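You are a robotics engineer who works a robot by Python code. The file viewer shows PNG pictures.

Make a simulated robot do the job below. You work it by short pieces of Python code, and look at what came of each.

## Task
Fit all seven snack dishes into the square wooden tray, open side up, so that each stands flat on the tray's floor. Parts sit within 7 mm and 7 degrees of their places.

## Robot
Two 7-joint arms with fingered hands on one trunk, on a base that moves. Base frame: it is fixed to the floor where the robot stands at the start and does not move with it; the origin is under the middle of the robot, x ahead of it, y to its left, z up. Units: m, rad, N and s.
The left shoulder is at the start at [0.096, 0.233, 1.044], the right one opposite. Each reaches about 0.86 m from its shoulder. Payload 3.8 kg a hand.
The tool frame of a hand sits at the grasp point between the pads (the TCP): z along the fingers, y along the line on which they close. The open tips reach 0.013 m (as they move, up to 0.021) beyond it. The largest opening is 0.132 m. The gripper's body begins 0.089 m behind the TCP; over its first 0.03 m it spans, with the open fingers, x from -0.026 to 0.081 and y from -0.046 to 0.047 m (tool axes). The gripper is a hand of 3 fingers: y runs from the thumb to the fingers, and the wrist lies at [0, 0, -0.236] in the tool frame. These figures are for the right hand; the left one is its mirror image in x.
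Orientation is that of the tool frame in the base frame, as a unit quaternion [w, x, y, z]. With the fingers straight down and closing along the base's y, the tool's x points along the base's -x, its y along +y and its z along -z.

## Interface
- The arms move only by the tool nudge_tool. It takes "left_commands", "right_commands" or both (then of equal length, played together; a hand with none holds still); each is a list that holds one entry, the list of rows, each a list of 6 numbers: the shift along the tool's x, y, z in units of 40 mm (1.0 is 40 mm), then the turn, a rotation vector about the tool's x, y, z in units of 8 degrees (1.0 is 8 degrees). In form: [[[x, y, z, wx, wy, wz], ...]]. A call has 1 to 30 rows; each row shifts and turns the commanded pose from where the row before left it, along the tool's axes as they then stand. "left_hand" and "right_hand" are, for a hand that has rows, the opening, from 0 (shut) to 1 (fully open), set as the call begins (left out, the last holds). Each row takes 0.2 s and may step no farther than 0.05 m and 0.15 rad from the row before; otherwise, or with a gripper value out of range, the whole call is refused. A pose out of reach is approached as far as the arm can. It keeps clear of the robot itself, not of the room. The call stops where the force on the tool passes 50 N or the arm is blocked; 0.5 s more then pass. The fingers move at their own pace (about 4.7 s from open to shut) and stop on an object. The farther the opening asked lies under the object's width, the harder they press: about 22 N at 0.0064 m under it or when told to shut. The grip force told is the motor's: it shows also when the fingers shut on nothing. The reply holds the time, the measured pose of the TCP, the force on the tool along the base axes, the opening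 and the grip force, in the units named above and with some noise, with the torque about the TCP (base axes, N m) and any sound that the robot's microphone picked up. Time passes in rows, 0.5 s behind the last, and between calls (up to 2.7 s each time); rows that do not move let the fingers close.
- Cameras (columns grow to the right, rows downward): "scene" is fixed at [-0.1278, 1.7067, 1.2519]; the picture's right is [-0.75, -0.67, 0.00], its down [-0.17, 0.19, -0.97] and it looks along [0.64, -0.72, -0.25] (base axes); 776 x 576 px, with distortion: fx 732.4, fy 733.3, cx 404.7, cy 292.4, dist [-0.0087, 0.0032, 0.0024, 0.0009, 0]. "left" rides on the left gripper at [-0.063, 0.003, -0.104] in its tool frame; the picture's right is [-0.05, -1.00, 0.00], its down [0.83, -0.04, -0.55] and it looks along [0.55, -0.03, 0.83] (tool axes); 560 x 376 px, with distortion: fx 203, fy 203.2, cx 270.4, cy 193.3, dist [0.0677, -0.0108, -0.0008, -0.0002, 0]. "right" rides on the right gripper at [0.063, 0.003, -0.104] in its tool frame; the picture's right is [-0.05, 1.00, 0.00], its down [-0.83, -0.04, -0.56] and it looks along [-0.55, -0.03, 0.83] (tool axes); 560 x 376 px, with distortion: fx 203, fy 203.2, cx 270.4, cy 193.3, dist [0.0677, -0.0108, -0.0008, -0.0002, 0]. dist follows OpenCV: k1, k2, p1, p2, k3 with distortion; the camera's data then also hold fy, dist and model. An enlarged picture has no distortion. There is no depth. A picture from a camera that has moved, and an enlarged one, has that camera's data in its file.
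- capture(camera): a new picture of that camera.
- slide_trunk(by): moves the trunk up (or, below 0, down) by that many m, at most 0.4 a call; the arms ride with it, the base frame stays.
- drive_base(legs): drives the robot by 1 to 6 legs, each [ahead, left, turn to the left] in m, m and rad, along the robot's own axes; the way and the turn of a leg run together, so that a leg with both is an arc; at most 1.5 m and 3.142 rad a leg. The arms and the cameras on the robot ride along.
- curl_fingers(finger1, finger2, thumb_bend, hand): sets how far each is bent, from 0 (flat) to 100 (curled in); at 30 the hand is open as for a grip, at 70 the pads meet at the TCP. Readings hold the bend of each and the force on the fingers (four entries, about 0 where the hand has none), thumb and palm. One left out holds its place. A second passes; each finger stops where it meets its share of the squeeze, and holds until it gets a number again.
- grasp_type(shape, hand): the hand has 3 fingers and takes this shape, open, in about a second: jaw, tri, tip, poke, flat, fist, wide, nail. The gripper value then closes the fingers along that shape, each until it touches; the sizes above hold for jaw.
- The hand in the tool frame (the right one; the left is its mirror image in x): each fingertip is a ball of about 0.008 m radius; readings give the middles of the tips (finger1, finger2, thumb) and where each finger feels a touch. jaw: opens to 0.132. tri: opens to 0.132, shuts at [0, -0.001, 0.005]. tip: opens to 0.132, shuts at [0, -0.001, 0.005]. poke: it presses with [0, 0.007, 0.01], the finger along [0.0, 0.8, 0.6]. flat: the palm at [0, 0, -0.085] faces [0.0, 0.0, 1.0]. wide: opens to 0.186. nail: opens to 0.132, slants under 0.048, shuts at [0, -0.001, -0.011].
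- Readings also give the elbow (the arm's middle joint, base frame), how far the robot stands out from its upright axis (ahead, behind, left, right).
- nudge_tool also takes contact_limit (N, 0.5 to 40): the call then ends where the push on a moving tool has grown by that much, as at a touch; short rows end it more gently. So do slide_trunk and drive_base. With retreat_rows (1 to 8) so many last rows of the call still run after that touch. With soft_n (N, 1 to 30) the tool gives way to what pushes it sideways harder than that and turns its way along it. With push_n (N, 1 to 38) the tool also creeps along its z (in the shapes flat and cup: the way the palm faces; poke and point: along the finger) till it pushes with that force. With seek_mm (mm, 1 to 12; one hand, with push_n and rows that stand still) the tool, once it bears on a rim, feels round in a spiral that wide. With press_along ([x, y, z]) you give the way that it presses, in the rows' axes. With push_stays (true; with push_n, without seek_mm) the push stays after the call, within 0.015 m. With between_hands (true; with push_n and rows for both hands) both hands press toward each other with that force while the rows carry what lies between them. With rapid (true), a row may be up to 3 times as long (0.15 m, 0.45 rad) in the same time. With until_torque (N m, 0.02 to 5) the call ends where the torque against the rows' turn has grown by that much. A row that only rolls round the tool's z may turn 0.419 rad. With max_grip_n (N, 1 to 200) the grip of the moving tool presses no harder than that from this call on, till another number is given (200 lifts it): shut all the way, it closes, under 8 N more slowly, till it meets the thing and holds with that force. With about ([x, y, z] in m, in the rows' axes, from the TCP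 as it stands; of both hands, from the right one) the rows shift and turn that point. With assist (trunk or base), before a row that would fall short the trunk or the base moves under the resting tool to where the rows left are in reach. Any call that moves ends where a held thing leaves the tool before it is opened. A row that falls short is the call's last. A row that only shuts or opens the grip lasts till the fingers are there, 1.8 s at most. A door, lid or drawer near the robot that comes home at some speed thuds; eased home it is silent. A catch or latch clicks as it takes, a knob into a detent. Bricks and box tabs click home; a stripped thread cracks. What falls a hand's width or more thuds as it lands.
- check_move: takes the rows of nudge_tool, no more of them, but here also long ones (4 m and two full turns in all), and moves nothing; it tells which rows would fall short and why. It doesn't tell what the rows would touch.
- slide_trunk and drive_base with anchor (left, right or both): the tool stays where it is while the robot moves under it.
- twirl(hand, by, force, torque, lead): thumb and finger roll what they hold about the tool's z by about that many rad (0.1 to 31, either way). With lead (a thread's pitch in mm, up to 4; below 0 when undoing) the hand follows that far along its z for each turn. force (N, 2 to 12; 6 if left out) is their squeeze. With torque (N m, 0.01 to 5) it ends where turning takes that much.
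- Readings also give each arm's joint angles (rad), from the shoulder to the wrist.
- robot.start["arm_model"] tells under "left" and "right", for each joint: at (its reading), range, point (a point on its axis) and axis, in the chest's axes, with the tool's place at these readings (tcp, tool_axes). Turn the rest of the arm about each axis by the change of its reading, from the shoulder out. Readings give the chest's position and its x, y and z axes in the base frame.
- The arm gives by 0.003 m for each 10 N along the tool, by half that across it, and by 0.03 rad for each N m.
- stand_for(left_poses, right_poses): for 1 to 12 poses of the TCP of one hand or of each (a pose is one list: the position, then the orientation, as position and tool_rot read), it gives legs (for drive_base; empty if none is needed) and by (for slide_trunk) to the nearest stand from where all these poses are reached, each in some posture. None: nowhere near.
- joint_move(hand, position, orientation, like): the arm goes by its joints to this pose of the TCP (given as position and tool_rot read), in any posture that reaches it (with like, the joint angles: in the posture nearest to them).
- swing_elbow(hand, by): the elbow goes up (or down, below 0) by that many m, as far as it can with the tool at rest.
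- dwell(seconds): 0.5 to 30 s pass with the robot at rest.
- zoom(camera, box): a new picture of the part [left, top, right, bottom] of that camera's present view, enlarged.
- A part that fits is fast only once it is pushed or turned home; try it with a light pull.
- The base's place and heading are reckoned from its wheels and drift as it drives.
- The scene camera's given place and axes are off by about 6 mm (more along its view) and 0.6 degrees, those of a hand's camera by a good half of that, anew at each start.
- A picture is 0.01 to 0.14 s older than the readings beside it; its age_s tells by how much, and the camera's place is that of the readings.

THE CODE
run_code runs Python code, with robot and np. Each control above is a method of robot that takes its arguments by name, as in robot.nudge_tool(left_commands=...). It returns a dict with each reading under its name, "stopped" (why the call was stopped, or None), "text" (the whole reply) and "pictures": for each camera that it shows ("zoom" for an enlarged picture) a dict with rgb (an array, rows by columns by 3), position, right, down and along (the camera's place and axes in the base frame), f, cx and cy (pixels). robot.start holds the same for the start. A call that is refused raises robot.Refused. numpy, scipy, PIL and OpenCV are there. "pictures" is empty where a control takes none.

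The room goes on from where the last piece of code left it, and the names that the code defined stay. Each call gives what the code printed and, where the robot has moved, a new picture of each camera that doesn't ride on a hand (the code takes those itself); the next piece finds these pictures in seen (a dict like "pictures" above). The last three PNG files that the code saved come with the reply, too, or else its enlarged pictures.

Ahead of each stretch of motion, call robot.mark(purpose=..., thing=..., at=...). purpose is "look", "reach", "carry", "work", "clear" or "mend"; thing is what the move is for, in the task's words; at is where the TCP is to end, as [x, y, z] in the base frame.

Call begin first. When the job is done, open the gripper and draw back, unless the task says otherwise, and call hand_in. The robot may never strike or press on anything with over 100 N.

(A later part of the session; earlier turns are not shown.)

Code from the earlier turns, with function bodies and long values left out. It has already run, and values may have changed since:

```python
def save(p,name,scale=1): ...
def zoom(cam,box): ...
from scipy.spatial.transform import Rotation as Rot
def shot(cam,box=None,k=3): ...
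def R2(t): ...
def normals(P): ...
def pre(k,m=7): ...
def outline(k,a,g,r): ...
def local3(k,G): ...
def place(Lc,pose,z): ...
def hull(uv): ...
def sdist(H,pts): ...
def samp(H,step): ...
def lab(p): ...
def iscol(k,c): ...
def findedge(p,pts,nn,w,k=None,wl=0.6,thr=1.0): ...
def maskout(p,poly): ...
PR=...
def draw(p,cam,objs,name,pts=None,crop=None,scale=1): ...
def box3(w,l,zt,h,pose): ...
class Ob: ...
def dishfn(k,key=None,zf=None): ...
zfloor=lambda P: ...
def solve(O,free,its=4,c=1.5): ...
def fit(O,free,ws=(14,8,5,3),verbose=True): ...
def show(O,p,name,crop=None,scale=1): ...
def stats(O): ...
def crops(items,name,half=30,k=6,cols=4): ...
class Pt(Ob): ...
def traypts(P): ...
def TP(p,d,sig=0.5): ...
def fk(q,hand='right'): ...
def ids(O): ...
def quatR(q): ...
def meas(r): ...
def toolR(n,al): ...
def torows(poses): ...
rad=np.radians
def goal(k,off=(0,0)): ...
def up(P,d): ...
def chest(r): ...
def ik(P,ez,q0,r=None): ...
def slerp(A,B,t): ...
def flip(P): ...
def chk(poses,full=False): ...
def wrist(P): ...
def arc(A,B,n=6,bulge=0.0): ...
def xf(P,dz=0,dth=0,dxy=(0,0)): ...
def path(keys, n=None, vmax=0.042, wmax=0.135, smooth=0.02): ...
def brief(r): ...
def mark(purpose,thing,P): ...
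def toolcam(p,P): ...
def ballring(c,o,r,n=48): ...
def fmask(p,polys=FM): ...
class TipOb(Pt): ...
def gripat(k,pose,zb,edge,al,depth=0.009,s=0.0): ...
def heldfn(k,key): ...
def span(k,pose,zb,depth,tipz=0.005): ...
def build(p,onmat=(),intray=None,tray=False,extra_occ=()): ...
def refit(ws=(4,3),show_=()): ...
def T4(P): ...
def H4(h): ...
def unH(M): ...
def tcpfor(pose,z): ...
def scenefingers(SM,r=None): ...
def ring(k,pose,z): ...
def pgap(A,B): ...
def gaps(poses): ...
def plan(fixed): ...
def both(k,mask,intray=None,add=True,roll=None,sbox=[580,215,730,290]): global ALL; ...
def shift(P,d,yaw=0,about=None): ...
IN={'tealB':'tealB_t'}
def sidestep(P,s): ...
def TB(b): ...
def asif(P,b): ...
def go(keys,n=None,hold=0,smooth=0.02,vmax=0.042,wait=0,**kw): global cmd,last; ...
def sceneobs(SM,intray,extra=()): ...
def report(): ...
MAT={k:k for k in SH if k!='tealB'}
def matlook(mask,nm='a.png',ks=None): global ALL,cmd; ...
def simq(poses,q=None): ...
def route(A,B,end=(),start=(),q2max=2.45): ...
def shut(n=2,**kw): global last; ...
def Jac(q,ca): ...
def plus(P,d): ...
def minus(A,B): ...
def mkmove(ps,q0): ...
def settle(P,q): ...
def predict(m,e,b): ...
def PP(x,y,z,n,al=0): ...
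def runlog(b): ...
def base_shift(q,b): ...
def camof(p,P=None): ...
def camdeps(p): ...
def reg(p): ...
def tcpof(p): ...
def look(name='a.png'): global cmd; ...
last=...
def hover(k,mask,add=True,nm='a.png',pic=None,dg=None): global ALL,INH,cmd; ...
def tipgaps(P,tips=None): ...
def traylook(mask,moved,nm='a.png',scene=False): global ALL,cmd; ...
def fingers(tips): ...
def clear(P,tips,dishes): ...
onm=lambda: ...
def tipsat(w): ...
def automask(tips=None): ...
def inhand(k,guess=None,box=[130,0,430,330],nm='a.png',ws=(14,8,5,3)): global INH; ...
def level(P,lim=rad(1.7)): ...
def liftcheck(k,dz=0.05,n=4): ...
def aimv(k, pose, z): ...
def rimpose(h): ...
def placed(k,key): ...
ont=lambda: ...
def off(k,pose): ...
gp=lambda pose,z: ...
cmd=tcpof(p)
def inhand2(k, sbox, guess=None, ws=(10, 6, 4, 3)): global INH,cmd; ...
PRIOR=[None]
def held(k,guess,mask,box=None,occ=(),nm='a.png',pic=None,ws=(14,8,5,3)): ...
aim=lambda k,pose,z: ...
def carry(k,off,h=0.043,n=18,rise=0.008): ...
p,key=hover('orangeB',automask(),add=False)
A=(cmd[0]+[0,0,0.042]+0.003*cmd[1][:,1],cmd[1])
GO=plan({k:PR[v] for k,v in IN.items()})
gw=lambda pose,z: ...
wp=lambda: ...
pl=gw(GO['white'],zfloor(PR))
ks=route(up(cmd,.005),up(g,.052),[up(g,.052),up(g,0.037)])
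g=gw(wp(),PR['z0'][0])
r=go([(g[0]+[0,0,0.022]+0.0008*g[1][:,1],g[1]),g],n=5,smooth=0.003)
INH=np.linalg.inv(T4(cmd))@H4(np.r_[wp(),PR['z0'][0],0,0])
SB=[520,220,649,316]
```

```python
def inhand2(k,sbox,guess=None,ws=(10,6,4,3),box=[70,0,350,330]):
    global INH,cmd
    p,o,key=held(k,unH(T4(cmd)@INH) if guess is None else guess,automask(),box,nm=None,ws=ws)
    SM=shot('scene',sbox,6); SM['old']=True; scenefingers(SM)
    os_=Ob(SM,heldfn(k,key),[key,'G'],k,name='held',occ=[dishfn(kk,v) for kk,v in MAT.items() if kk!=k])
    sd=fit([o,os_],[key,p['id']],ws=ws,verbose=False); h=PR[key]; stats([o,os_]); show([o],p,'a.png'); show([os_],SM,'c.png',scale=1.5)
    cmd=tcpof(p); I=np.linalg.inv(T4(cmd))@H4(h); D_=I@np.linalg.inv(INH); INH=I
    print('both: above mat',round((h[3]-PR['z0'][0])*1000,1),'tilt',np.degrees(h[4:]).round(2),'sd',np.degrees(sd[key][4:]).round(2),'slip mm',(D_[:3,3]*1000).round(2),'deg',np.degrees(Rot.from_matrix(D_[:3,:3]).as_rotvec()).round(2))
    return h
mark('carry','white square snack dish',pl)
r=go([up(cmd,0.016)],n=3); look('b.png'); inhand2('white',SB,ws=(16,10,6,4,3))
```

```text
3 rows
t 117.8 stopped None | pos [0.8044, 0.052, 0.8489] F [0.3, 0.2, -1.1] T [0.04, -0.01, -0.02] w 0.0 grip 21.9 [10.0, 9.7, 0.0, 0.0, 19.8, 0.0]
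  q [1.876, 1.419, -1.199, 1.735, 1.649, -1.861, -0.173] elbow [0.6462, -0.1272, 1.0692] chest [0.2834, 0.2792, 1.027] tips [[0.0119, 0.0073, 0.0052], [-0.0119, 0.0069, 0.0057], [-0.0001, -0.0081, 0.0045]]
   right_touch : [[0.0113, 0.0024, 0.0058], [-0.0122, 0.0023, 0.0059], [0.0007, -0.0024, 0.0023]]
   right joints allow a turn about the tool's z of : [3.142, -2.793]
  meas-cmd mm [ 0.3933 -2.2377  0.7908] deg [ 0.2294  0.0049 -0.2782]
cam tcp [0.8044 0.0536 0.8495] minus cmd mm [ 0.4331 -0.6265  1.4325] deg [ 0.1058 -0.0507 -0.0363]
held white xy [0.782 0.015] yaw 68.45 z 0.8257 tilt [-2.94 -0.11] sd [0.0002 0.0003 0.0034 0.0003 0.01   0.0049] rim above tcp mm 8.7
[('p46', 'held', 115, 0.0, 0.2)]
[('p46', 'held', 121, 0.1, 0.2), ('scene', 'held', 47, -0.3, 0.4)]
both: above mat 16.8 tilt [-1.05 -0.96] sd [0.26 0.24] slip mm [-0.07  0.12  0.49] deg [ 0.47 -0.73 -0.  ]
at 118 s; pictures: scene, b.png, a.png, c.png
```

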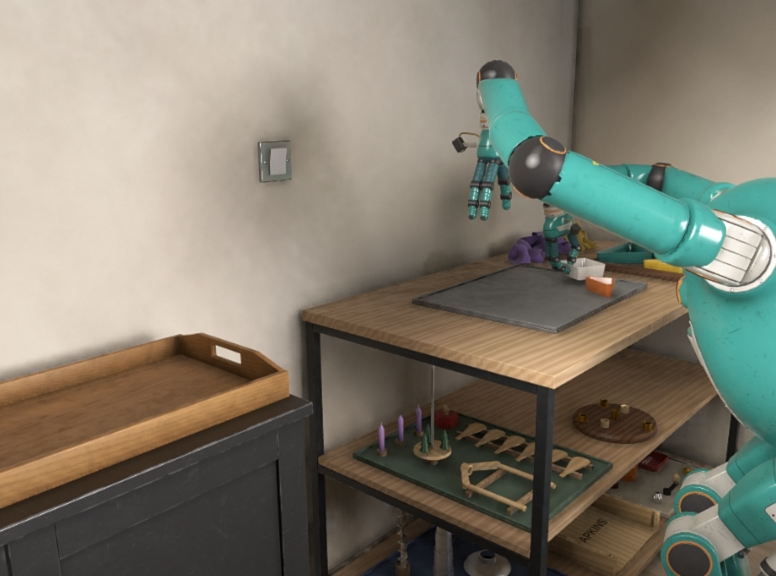

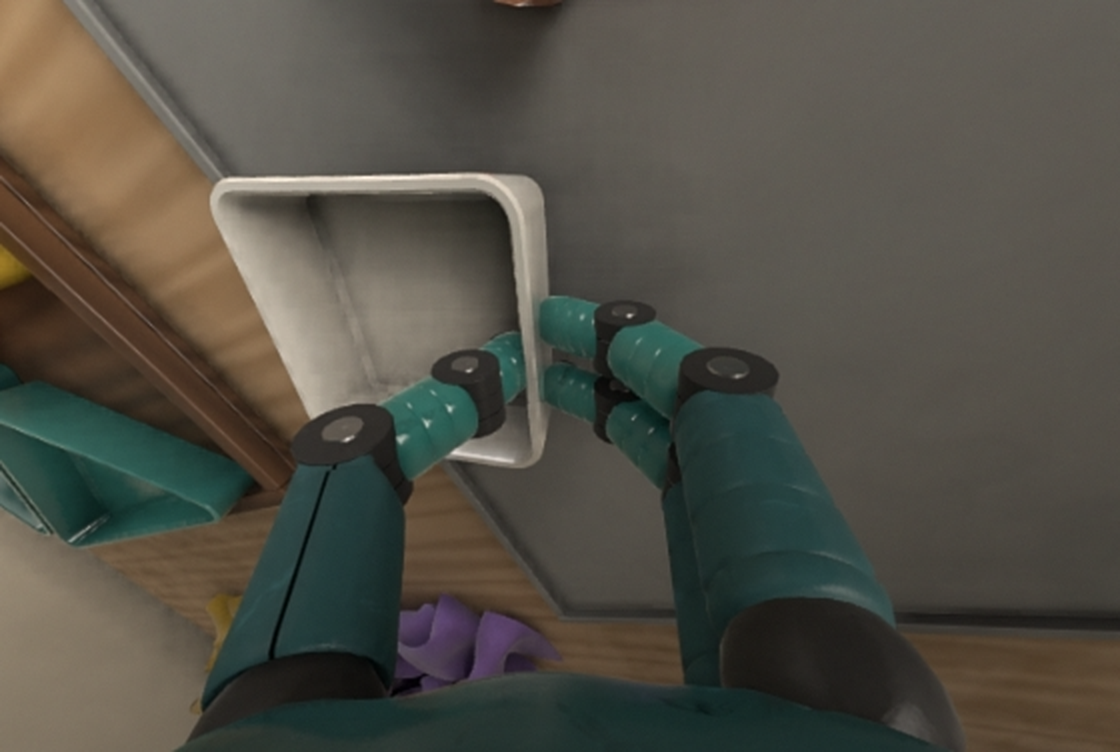

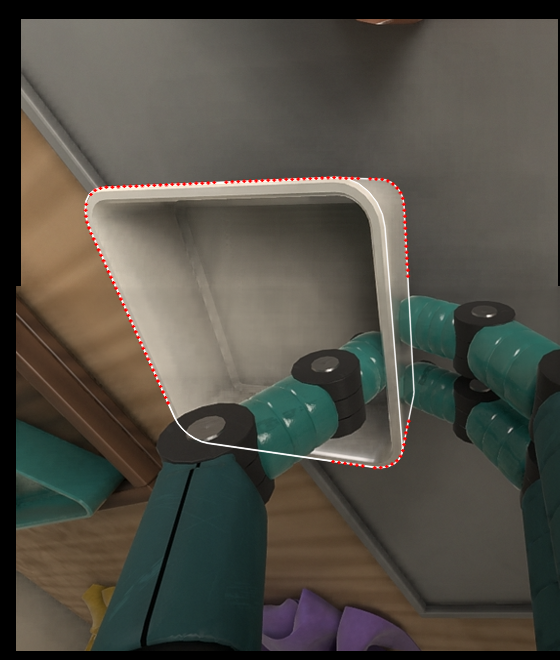

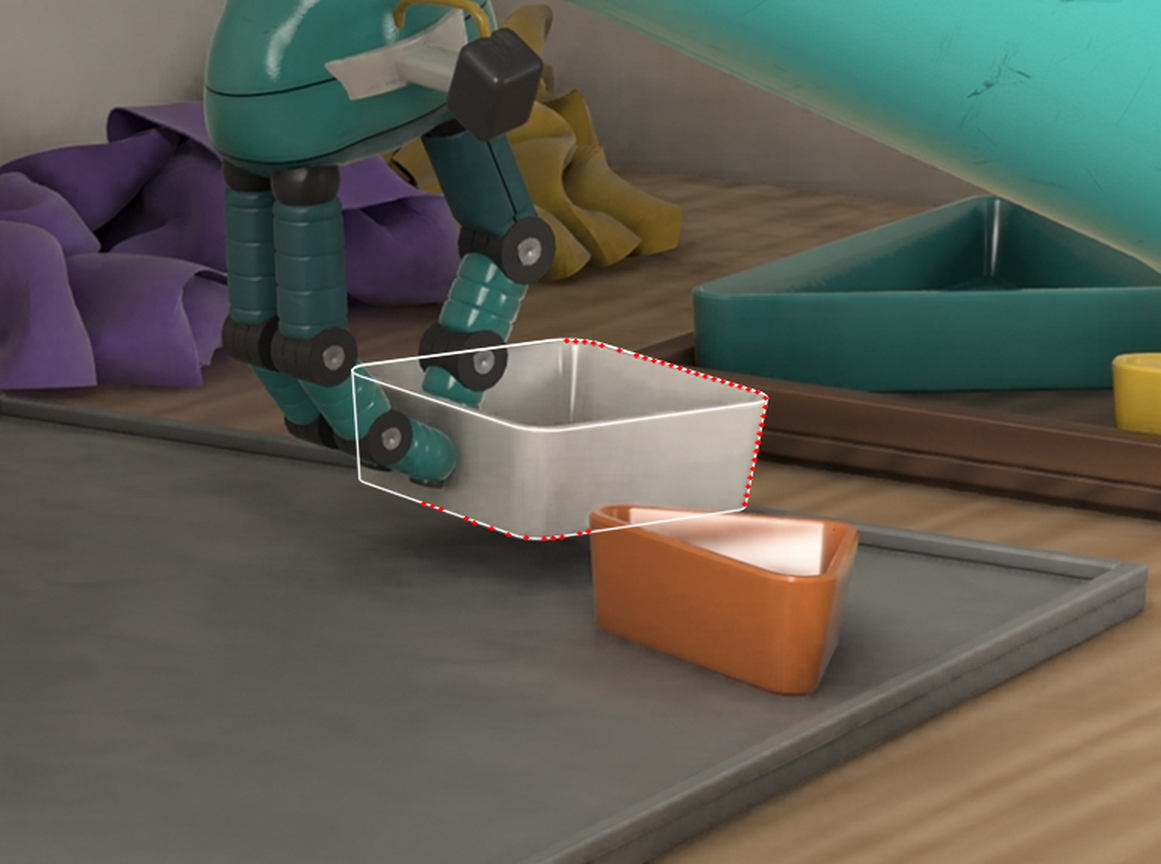

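```python
MAT.pop('white'); PRIOR[0]=rad(0.15); I0=INH.copy()
carry('white',(0.0,0.0),h=0.045,rise=0.04,n=13)
p,key=hover('white',automask()); print(INH@np.linalg.inv(I0))
save(zoom('scene',[580,215,709,311]),'c.png',1.5)
```

```text
curve 0 0 q min [ 1.73  1.41 -1.27  1.53  1.65 -1.93 -0.56] max [ 1.93  1.97 -1.17  1.74  1.74 -1.75 -0.17]
every row is in reach [ 1.67  1.95 -1.34  1.56  1.75 -1.62 -0.54]
13 rows
t 120.8 stopped None | pos [0.757, -0.2179, 0.88] F [-0.1, 0.0, -2.5] T [0.0, -0.04, -0.01] w 0.0 grip 22.4 [9.9, 9.7, 0.0, 0.0, 19.7, 0.1]
  q [1.789, 1.974, -1.323, 1.534, 1.738, -1.761, -0.552] elbow [0.5093, -0.226, 1.1157] chest [0.2848, 0.2785, 1.0256] tips [[0.0119, 0.0073, 0.0052], [-0.0119, 0.0069, 0.0057], [-0.0001, -0.0081, 0.0045]]
   right_touch : [[0.0113, 0.0021, 0.0058], [-0.0121, 0.0016, 0.0059], [-0.0002, -0.0027, 0.0031]]
   right joints allow a turn about the tool's z of : [3.491, -2.443]
  meas-cmd mm [-2.6955 -1.2407 -0.2893] deg [-0.1865  0.1188 -0.459 ]
cam tcp [ 0.7586 -0.2155  0.8803] minus cmd mm [-1.0971  1.1679  0.0589] deg [-0.2613  0.0998 -0.2528]
held white xy [ 0.7235 -0.2414] yaw 46.3 z 0.8576 tilt [-0.26  0.06] sd [0.0001 0.0002 0.003  0.0002 0.0025 0.0023] rim above tcp mm 9.7
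[('p47', 'held', 119, 0.0, 0.1)]
G [0.0651 0.0013 0.0108 0.0052 0.0069 0.0325] +- [0.0001 0.0001 0.0001 0.0001 0.0001 0.0001]
z0 [0.809] +- [0.0002]
Eright [ 0.0001  0.0027 -0.0042 -0.      0.0049  0.0083] +- [0.0002 0.0002 0.0003 0.0004 0.0005 0.0006]
tray [ 0.7265 -0.3078  0.0273] +- [0.0002 0.0002 0.001 ]
T [0.2577 0.2826 0.8248 0.0125 0.0209] +- [0.0003 0.0003 0.0003 0.0001 0.0005]
B2 [-0.0007 -0.001   0.0049] +- [0.0003 0.0004 0.0007]
p47 [-0.0003 -0.0004  0.0003  0.0004 -0.     -0.0001] +- [0.0003 0.0002 0.0002 0.0007 0.0007 0.0007]
held vs nominal mm [-1.7  1.2] yaw -0.24 above floor 44.9 tilt [-0.26  0.06]
corner heights [44.8 44.7 45.  45.2]
gaps {'white/left': 6.1, 'white/tealB': 5.1, 'white/yellow': 1.1, 'white/orangeB': 4.0}
[('p47', 'held', 118, 0.0, 0.1), ('p47', 'tealB', 29, 0.3, 0.3), ('p47', 'tealA', 25, -0.7, 0.8), ('p47', 'yellow', 76, -0.2, 0.4), ('p47', 'purple', 60, 0.3, 0.3), ('p47', 'orangeB', 10, -0.0, 0.8), ('p47', 'in1', 39, -0.1, 0.2), ('p47', 'out2', 2, -0.4, 0.4)]
[[ 1.      0.     -0.0009  0.0001]
 [-0.      1.      0.0005  0.0001]
 [ 0.0009 -0.0005  1.     -0.    ]
 [ 0.      0.      0.      1.    ]]
at 121 s; pictures: scene, b.png, a.png, c.png
```

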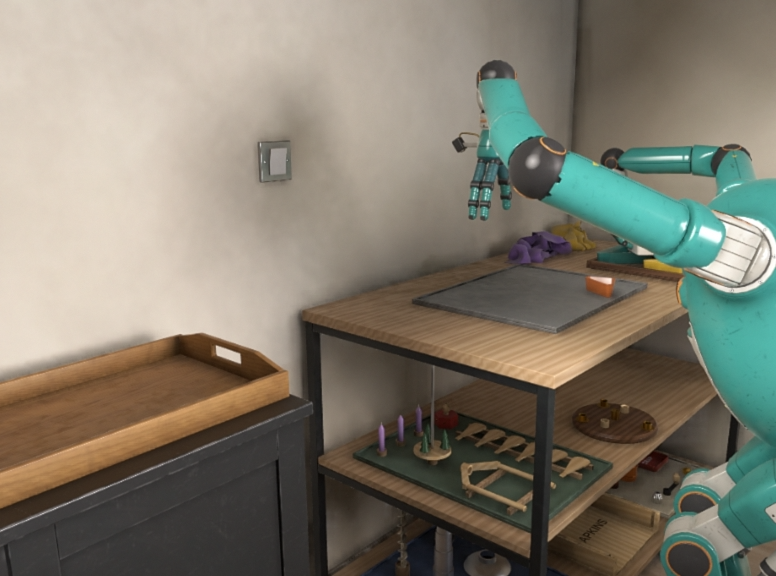

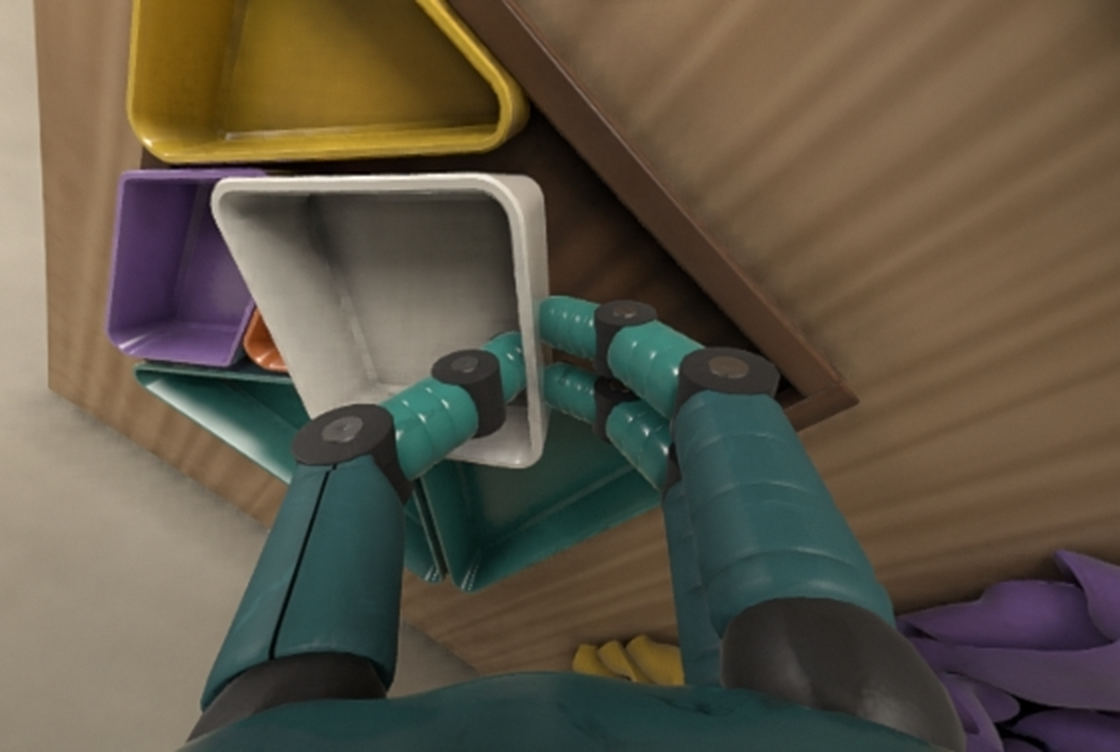

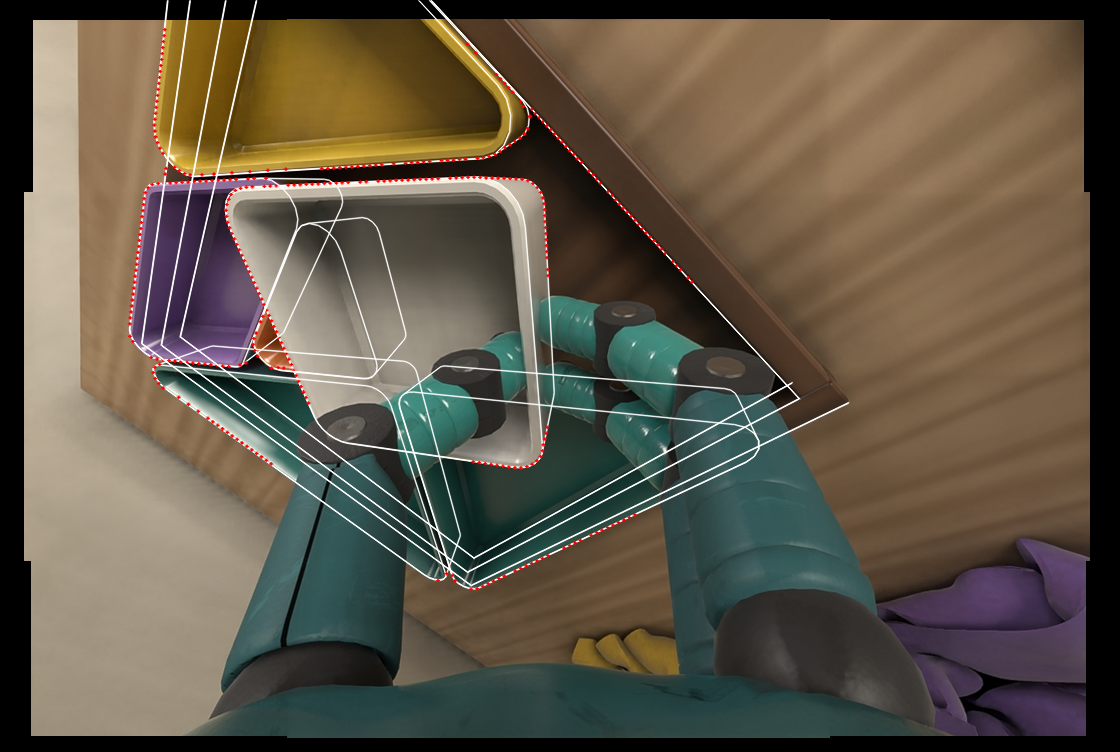

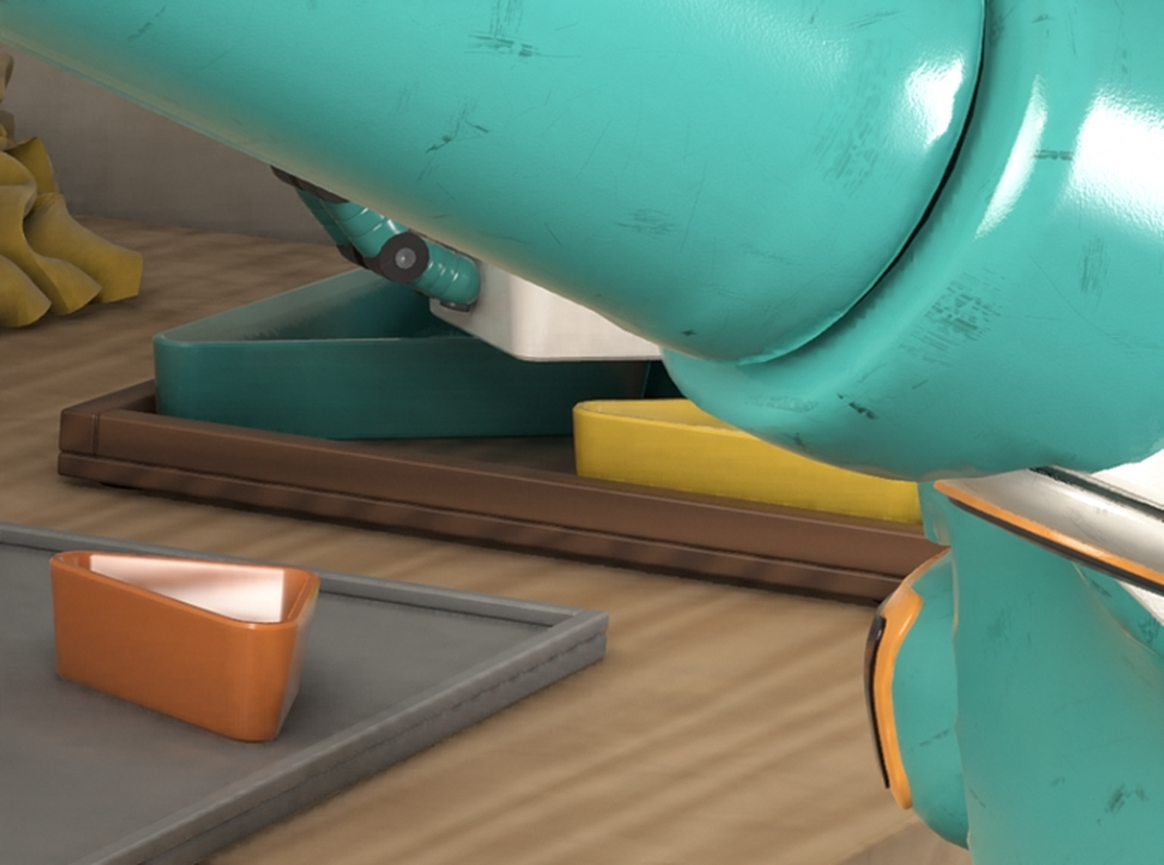

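```python
pl=aim('white',goal('white',(-0.0005,-0.0003)),zfloor(PR)); print(minus(pl,cmd),clear(pl,last['right_fingertips'],ont()))
mark('carry','white square snack dish',pl)
r=go([up(pl,0.037),up(pl,0.0015)],n=7,smooth=0.002,contact_limit=3); look('b.png')
p,key=hover('white',automask(),add=False); print(off('white',rimpose(PR[key])))
save(zoom('scene',[580,215,709,311]),'c.png',1.5)
```

```text
[ 0.0011 -0.0014 -0.0447  0.0045 -0.0011  0.0042] [{}, {}, {}]
7 rows
t 123.3 stopped None | pos [0.7602, -0.2199, 0.8374] F [-0.3, -0.2, -1.0] T [0.05, -0.04, 0.01] w 0.0 grip 21.9 [10.0, 9.8, 0.1, 0.0, 19.6, 0.1]
  q [1.717, 1.957, -1.375, 1.548, 1.745, -1.63, -0.552] elbow [0.5122, -0.2228, 1.1115] chest [0.2848, 0.2785, 1.0256] tips [[0.0119, 0.0073, 0.0052], [-0.0119, 0.0069, 0.0057], [-0.0001, -0.0081, 0.0045]]
   right_touch : [[0.0116, 0.002, 0.0052], [-0.0117, 0.0023, 0.0053], [-0.0002, -0.0021, 0.0029]]
   right joints allow a turn about the tool's z of : [3.491, -2.443]
  meas-cmd mm [ 0.9814 -2.8391  0.638 ] deg [-0.0118 -0.1793  0.1801]
cam tcp [ 0.7617 -0.2174  0.8371] minus cmd mm [ 2.4806 -0.3385  0.334 ] deg [-0.1256  0.0018  0.3496]
held white xy [ 0.7268 -0.2437] yaw 46.9 z 0.8143 tilt [-0.12 -0.01] sd [0.0002 0.0002 0.0032 0.0002 0.0025 0.0023] rim above tcp mm 9.7
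[('p48', 'held', 104, 0.0, 0.1)]
held vs nominal mm [ 1.1 -1.3] yaw 0.3 above floor 1.9 tilt [-0.12 -0.01]
corner heights [1.9 1.8 1.9 2. ]
gaps {'white/left': 8.6, 'white/tealB': 1.4, 'white/yellow': 5.0, 'white/orangeB': 4.1}
[('p48', 'held', 105, 0.0, 0.1), ('p48', 'tealB', 36, -0.0, 0.1), ('p48', 'tealA', 15, 0.2, 0.8), ('p48', 'yellow', 62, -0.1, 0.3), ('p48', 'purple', 39, 0.3, 0.3), ('p48', 'orangeB', 37, -0.4, 0.8), ('p48', 'out0', 1, 0.5, 0.5), ('p48', 'in1', 39, -0.1, 0.1)]
[ 0.0011 -0.0012]
at 123 s; pictures: scene, b.png, a.png, c.png
```

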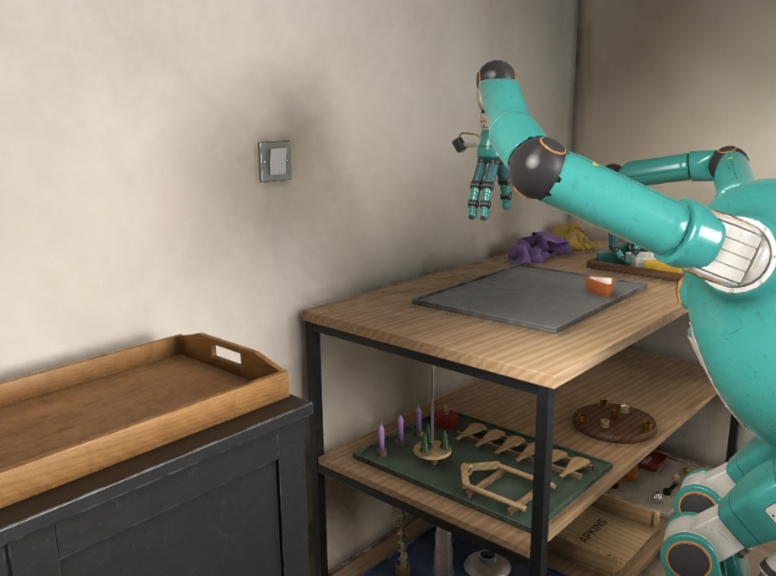

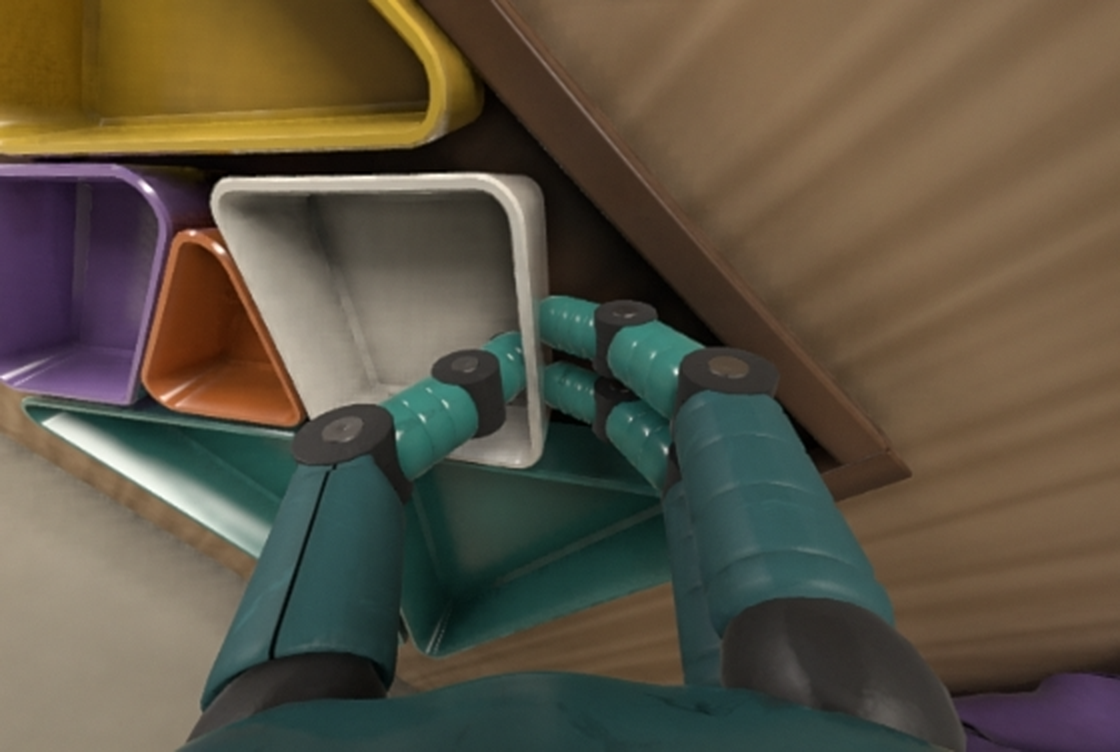

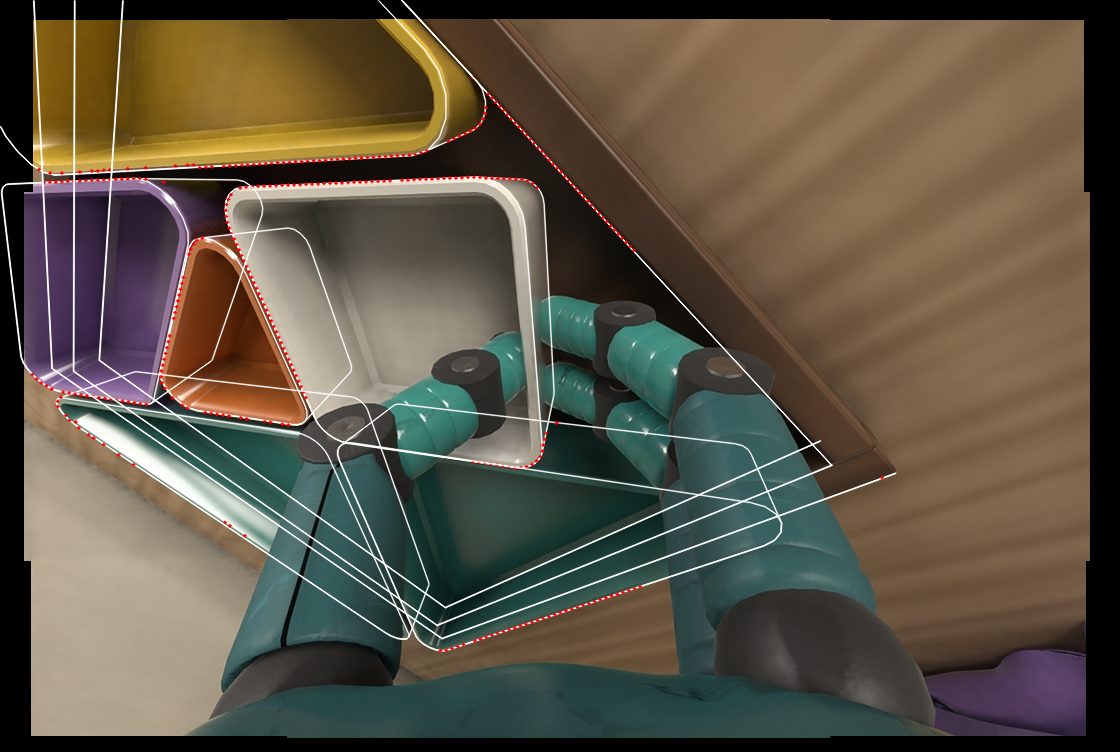

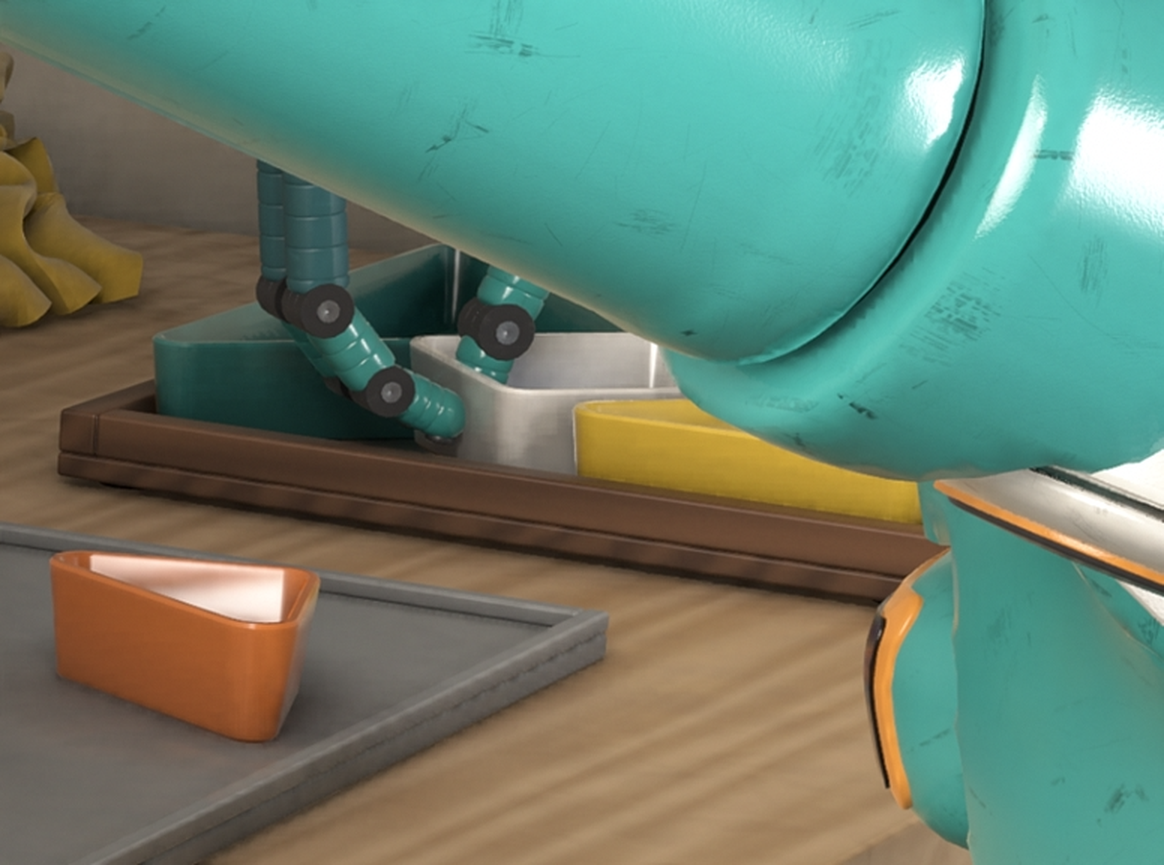

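```python
pl=aim('white',goal('white',(-0.0014,-0.0016)),zfloor(PR)); print(minus(pl,cmd))
r=go([up(pl,0.0014),up(pl,-0.0007)],n=3,hold=2,smooth=0.0005,contact_limit=6); look('b.png')
p,key=hover('white',automask(),add=False); print(off('white',rimpose(PR[key])))
assert PR[key][3]-zfloor(PR)<0.0013
placed('white',key)
nrm=np.r_[cmd[1][:2,1]/np.linalg.norm(cmd[1][:2,1]),0]
A=(cmd[0]+[0,0,0.042]+0.003*nrm,cmd[1]); mark('clear','white square snack dish',A)
r=go([A],n=4,wait=2,right_hand=0.085); look('b.png')
p=traylook(automask(),['white','orangeB'])
GO=plan({k:PR[v] for k,v in IN.items()})
```

```text
[-0.0023 -0.0006 -0.0018  0.0021  0.0002 -0.0052]
5 rows
t 124.5 stopped None | pos [0.7571, -0.2206, 0.8362] F [0.1, 0.5, -1.0] T [0.03, -0.05, -0.02] w 0.0 grip 21.5 [10.0, 10.0, 0.0, 0.0, 19.6, 0.0]
  q [1.71, 1.963, -1.379, 1.552, 1.758, -1.623, -0.548] elbow [0.5156, -0.2235, 1.1077] chest [0.2848, 0.2785, 1.0256] tips [[0.0119, 0.0073, 0.0052], [-0.0119, 0.0069, 0.0057], [-0.0001, -0.0081, 0.0045]]
   left_mean force : [-0.25, 0.0, -0.42]
   right_mean force : [0.06, -0.03, -1.45]
   right_touch : [[0.0108, 0.0019, 0.0064], [-0.0124, 0.0014, 0.0057], [0.0002, -0.0015, 0.0032]]
   right joints allow a turn about the tool's z of : [3.491, -2.443]
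  meas-cmd mm [-1.2754 -2.2481  1.6884] deg [ 0.3429  0.1884 -0.5364]
cam tcp [ 0.7577 -0.2179  0.835 ] minus cmd mm [-0.6743  0.433   0.4828] deg [ 0.323   0.2216 -0.1931]
held white xy [ 0.7225 -0.2437] yaw 46.48 z 0.8126 tilt [0.29 0.19] sd [0.0002 0.0003 0.0032 0.0002 0.0025 0.0024] rim above tcp mm 10.1
[('p49', 'held', 102, 0.1, 0.1)]
held vs nominal mm [-2.6 -1. ] yaw -0.09 above floor 0.4 tilt [0.29 0.2 ]
corner heights [0.2 0.7 0.6 0.1]
gaps {'white/left': 8.3, 'white/tealB': 4.3, 'white/yellow': 2.2, 'white/orangeB': 1.8}
[('p49', 'held', 98, 0.1, 0.1), ('p49', 'tealB', 32, -0.1, 0.1), ('p49', 'tealA', 17, 0.2, 0.5), ('p49', 'yellow', 63, -0.1, 0.3), ('p49', 'purple', 40, 0.1, 0.1), ('p49', 'orangeB', 33, -0.5, 0.7), ('p49', 'out0', 2, 0.4, 0.4), ('p49', 'in1', 38, 0.1, 0.1), ('p49', 'out2', 1, -0.1, 0.1)]
[-0.0025 -0.0012]
6 rows
t 126.9 stopped None | pos [0.7596, -0.2191, 0.8772] F [0.3, -0.1, -0.1] T [0.03, 0.02, -0.01] w 0.0158 grip 0.0 [0.0, 0.1, 0.0, 0.0, 0.1, 0.0]
  q [1.754, 1.967, -1.299, 1.517, 1.749, -1.751, -0.564] elbow [0.5133, -0.2223, 1.1155] chest [0.2847, 0.2785, 1.0256] tips [[0.0119, 0.0165, 0.0052], [-0.0124, 0.0159, 0.0055], [-0.0004, -0.0173, 0.004]]
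   right joints allow a turn about the tool's z of : [3.491, -2.443]
  meas-cmd mm [ 0.2005 -3.1756  0.0626] deg [ 0.0116 -0.0312 -0.3297]
cam tcp [ 0.759  -0.2155  0.8769] minus cmd mm [-0.4442  0.43   -0.2034] deg [ 0.048  -0.0027  0.0668]
G [0.0652 0.0013 0.0108 0.0052 0.0069 0.0325] +- [0.0001 0.0001 0.0001 0.0001 0.0001 0.0001]
z0 [0.809] +- [0.0002]
Eright [ 0.0001  0.0027 -0.0042 -0.0001  0.005   0.0082] +- [0.0002 0.0002 0.0003 0.0004 0.0005 0.0006]
tray [ 0.7265 -0.3078  0.0277] +- [0.0002 0.0002 0.001 ]
T [0.2577 0.2826 0.8249 0.0125 0.0209] +- [0.0003 0.0003 0.0003 0.0001 0.0005]
B2 [-0.0006 -0.001   0.0049] +- [0.0003 0.0004 0.0007]
p50 [-0.0002  0.0007  0.0008 -0.0004 -0.0003  0.    ] +- [0.0003 0.0002 0.0002 0.0007 0.0007 0.0007]
[('p50', 'tealB', 39, 0.1, 0.1), ('p50', 'tealA', 23, -1.4, 1.4), ('p50', 'yellow', 68, -0.1, 0.3), ('p50', 'purple', 63, -0.0, 0.2), ('p50', 'orangeB', 29, -0.0, 0.1), ('p50', 'white', 96, 0.1, 0.2), ('p50', 'in1', 39, -0.1, 0.3), ('p50', 'out2', 2, -0.2, 0.2)]
tealB off mm [0.9 0. ] deg 0.05
tealA off mm [-1.3 -0.9] deg 0.01
yellow off mm [0.1 1. ] deg 0.02
purple off mm [-0.5  1.5] deg -0.09
orangeB off mm [-2.4 -0.2] deg -0.26
white off mm [-2.8 -1.3] deg -0.13
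{'tealB/far': 1.3, 'tealB/tealA': 4.9, 'tealB/white': 4.2, 'tealA/right': 1.3, 'tealA/purple': 3.8, 'tealA/orangeB': 3.8, 'yellow/near': 2.3, 'yellow/left': 1.2, 'yellow/purple': 2.0, 'yellow/white': 2.2, 'purple/near': 1.6, 'purple/orangeB': 0.6, 'orangeB/white': 1.6, 'white/left': 8.5}
offsets {'orangeA': [-1.4, -0.1]}
gaps {'tealB/far': 1.3, 'tealB/tealA': 4.9, 'tealB/white': 4.2, 'tealB/orangeA': 4.1, 'tealA/right': 1.3, 'tealA/purple': 3.8, 'tealA/orangeB': 3.8, 'yellow/near': 2.3, 'yellow/left': 1.2, 'yellow/purple': 2.0, 'yellow/white': 2.2, 'purple/near': 1.6, 'purple/orangeB': 0.6, 'orangeB/white': 1.6, 'white/orangeA': 4.4, 'orangeA/left': 2.3}
at 127 s; pictures: scene, b.png, a.png
```

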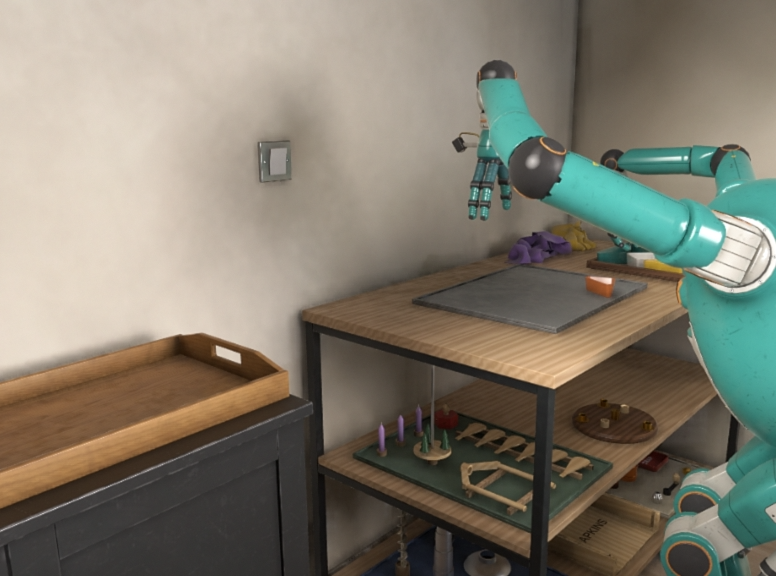

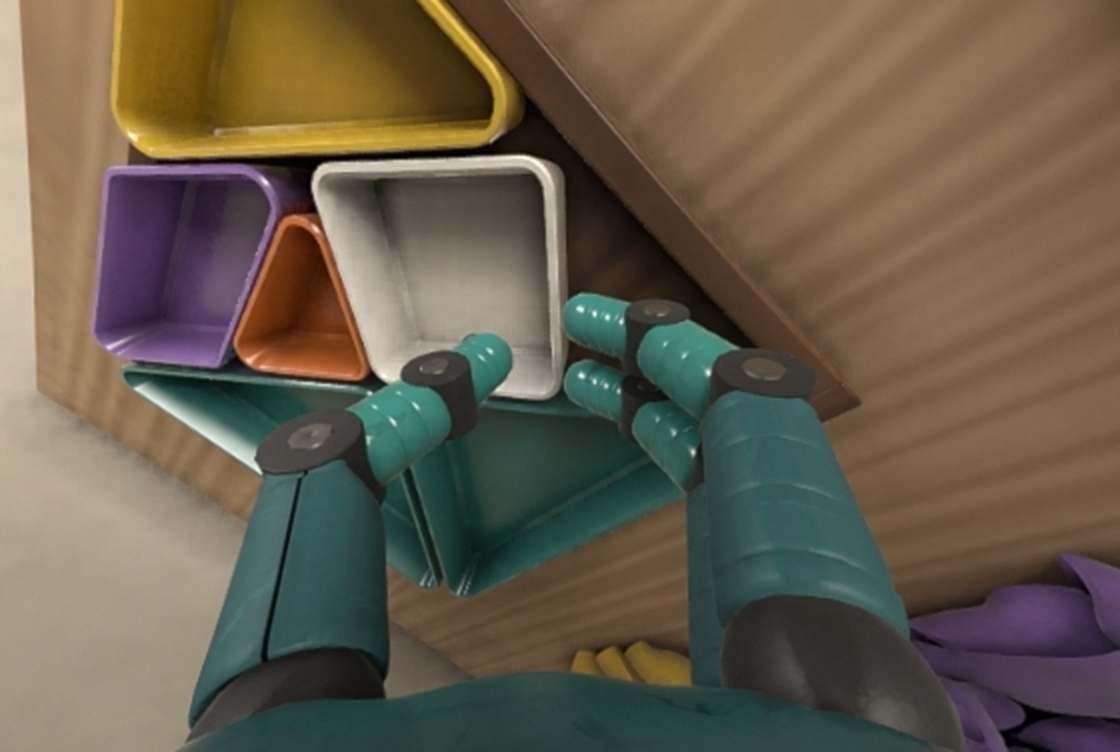

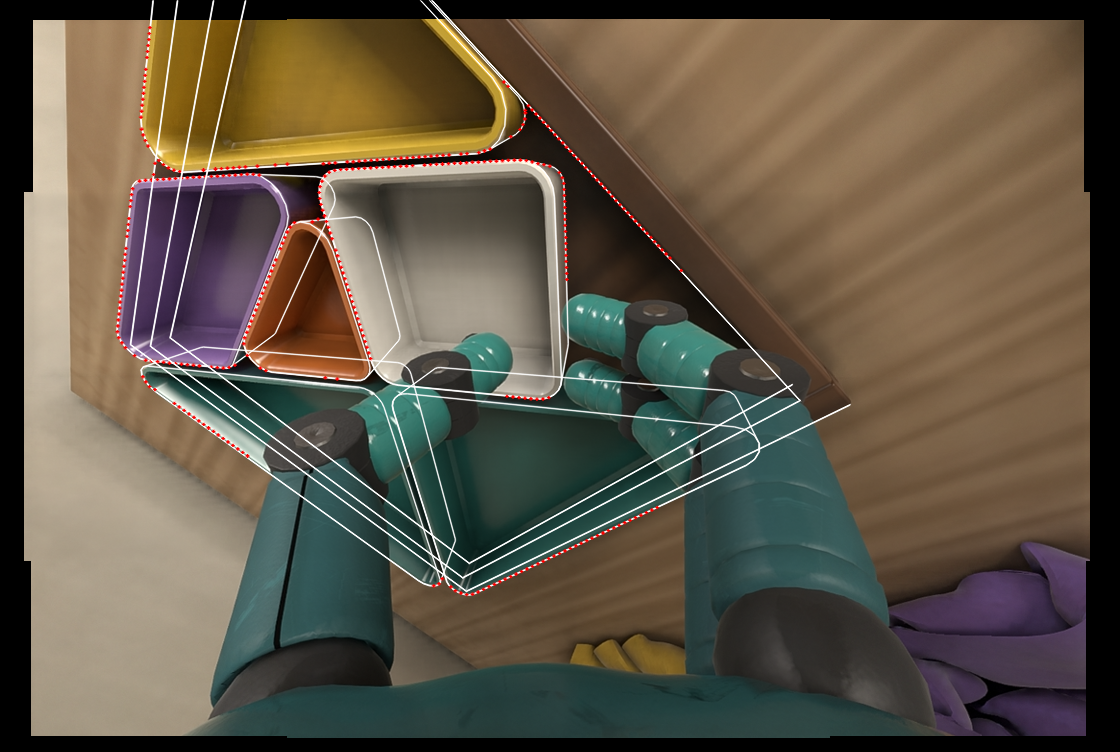

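```python
ga=lambda pose,z:gripat('orangeA',pose,z,0,rad(5.5),0.0088)
g=ga(PR['orangeA'],PR['z0'][0]); pl=ga(GO['orangeA'],zfloor(PR))
print(clear(g,tipsat(.016),onm()),clear(up(g,.009),tipsat(.016),onm()),clear(pl,tipsat(.016),ont()))
ks=route(up(cmd,.005),up(g,.045),[up(g,.045),up(g,0.032)])
print(chk([cmd]+ks+[g,up(g,.06),up(pl,.06),pl]))
mark('reach','last small orange snack dish',g)
r=go(ks,smooth=0.015,right_hand=0.105); look('b.png'); p=matlook(automask(),nm='a.png',ks=['orangeA','B2'])
g=ga(PR['orangeA'],PR['z0'][0]); print(minus(g,cmd))
assert np.linalg.norm(minus(g,cmd)[:2])<0.006
r=go([up(g,0.018),g],n=4,smooth=0.003); look('b.png')
assert r['stopped'] is None and np.linalg.norm(r['right_wrist_force'])<3 and abs(cmd[0][2]-g[0][2])<0.002
INH=np.linalg.inv(T4(cmd))@H4(np.r_[PR['orangeA'],PR['z0'][0],0,0]); PRIOR[0]=None
shut(); look('b.png'); SB=[530,225,659,321]; inhand2('orangeA',SB,box=[130,0,410,330])
```

```text
[{'orangeA': 7.6}, {'orangeA': 7.6}, {'orangeA': 8.7}] [{'orangeA': 6.5}, {'orangeA': 6.5}, {'orangeA': 9.7}] [{}, {}, {}]
curve 0 0 q min [ 1.75  1.57 -1.3   1.52  1.75 -1.75 -0.56] max [ 1.94  1.98 -1.13  2.23  1.88 -1.68  0.24]
every row is in reach
12 rows
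t 129.7 stopped None | pos [0.6875, 0.1087, 0.872] F [-0.7, 0.7, 0.3] T [0.01, -0.03, -0.02] w 0.0193 grip 0.0 [0.1, 0.1, 0.1, 0.0, 0.0, 0.0]
  q [1.923, 1.567, -1.154, 2.234, 1.829, -1.67, 0.241] elbow [0.6132, -0.1561, 1.0977] chest [0.2839, 0.279, 1.0326] tips [[0.0121, 0.0182, 0.0049], [-0.0117, 0.0176, 0.0047], [-0.0004, -0.0185, 0.0045]]
   right joints allow a turn about the tool's z of : [2.793, -3.142]
  meas-cmd mm [-1.5729  0.3046  2.3658] deg [-0.3041 -0.2909 -0.1391]
cam tcp [0.6884 0.109  0.871 ] minus cmd mm [-0.6893  0.6427  1.3723] deg [-0.4177 -0.2886  0.1494]
G [0.0651 0.0013 0.0108 0.0052 0.0069 0.0325] +- [0.0001 0.0001 0.0001 0.0001 0.0001 0.0001]
z0 [0.809] +- [0.0002]
Eright [ 0.0001  0.0027 -0.0042 -0.      0.0051  0.0082] +- [0.0002 0.0002 0.0003 0.0004 0.0005 0.0006]
tray [ 0.7265 -0.3078  0.0276] +- [0.0002 0.0002 0.001 ]
T [0.2577 0.2826 0.8248 0.0125 0.0209] +- [0.0003 0.0003 0.0003 0.0001 0.0005]
p51 [ 0.0003 -0.0002  0.      0.0001  0.0001  0.    ] +- [0.0003 0.0003 0.0004 0.0008 0.0008 0.0008]
orangeA [0.6816 0.0916 1.1532] +- [0.0003 0.0003 0.0038]
B2 [-0.0006 -0.001   0.0048] +- [0.0003 0.0004 0.0006]
[('p51', 'orangeA', 66, 0.0, 0.1)]
[ 0.0007 -0.001  -0.0332  0.0072  0.005  -0.0014]
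4 rows
t 131.3 stopped None | pos [0.6916, 0.1054, 0.8379] F [-0.2, -0.8, 0.7] T [0.02, -0.01, -0.03] w 0.0193 grip 0.0 [0.0, 0.0, 0.0, 0.1, 0.0, 0.0]
  q [1.845, 1.564, -1.183, 2.244, 1.752, -1.597, 0.229] elbow [0.6155, -0.16, 1.0899] chest [0.2839, 0.2791, 1.0326] tips [[0.0121, 0.0182, 0.0049], [-0.0117, 0.0176, 0.0047], [-0.0004, -0.0185, 0.0045]]
   right joints allow a turn about the tool's z of : [2.793, -3.142]
  meas-cmd mm [ 2.5238 -2.9411  0.2866] deg [ 0.1268  0.0856 -0.2271]
cam tcp [0.6902 0.1084 0.8357] minus cmd mm [ 1.1162  0.0944 -1.8667] deg [ 0.0484  0.0966 -0.1046]
t 132.9 stopped None | pos [0.6915, 0.1054, 0.8375] F [0.1, -0.8, -0.1] T [0.02, 0.0, 0.04] w 0.0006 grip 22.5 [9.6, 9.8, 0.0, 0.0, 19.4, 0.1]
  q [1.843, 1.564, -1.183, 2.244, 1.751, -1.597, 0.229] elbow [0.6155, -0.16, 1.0899] chest [0.2839, 0.279, 1.0326] tips [[0.0123, 0.007, 0.0057], [-0.012, 0.0068, 0.0048], [-0.0005, -0.0082, 0.0032]]
   left_mean force : [0.09, -0.11, 0.0]
   right_mean force : [0.14, 0.09, 0.06]
   right_touch : [[0.0118, 0.0018, 0.0053], [-0.0114, 0.0016, 0.0054], [0.0005, -0.0018, 0.0031]]
   right joints allow a turn about the tool's z of : [2.793, -3.142]
cam tcp [0.69   0.1084 0.8353] minus cmd mm [-0.1979 -0.0561 -0.4154] deg [0.0067 0.0121 0.036 ]
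held orangeA xy [0.6812 0.0914] yaw 65.77 z 0.8086 tilt [-1.83 -1.08] sd [0.0008 0.0018 0.0062 0.0015 0.0487 0.0264] rim above tcp mm 5.8
[('p52', 'held', 65, 0.1, 0.2)]
[('p52', 'held', 60, 0.1, 0.2), ('scene', 'held', 20, 0.0, 0.1)]
both: above mat 0.5 tilt [-0.57 -0.19] sd [0.92 0.52] slip mm [ 0.92  0.46 -0.84] deg [ 0.44 -0.37  0.53]
at 133 s; pictures: scene, b.png, a.png, c.png
```

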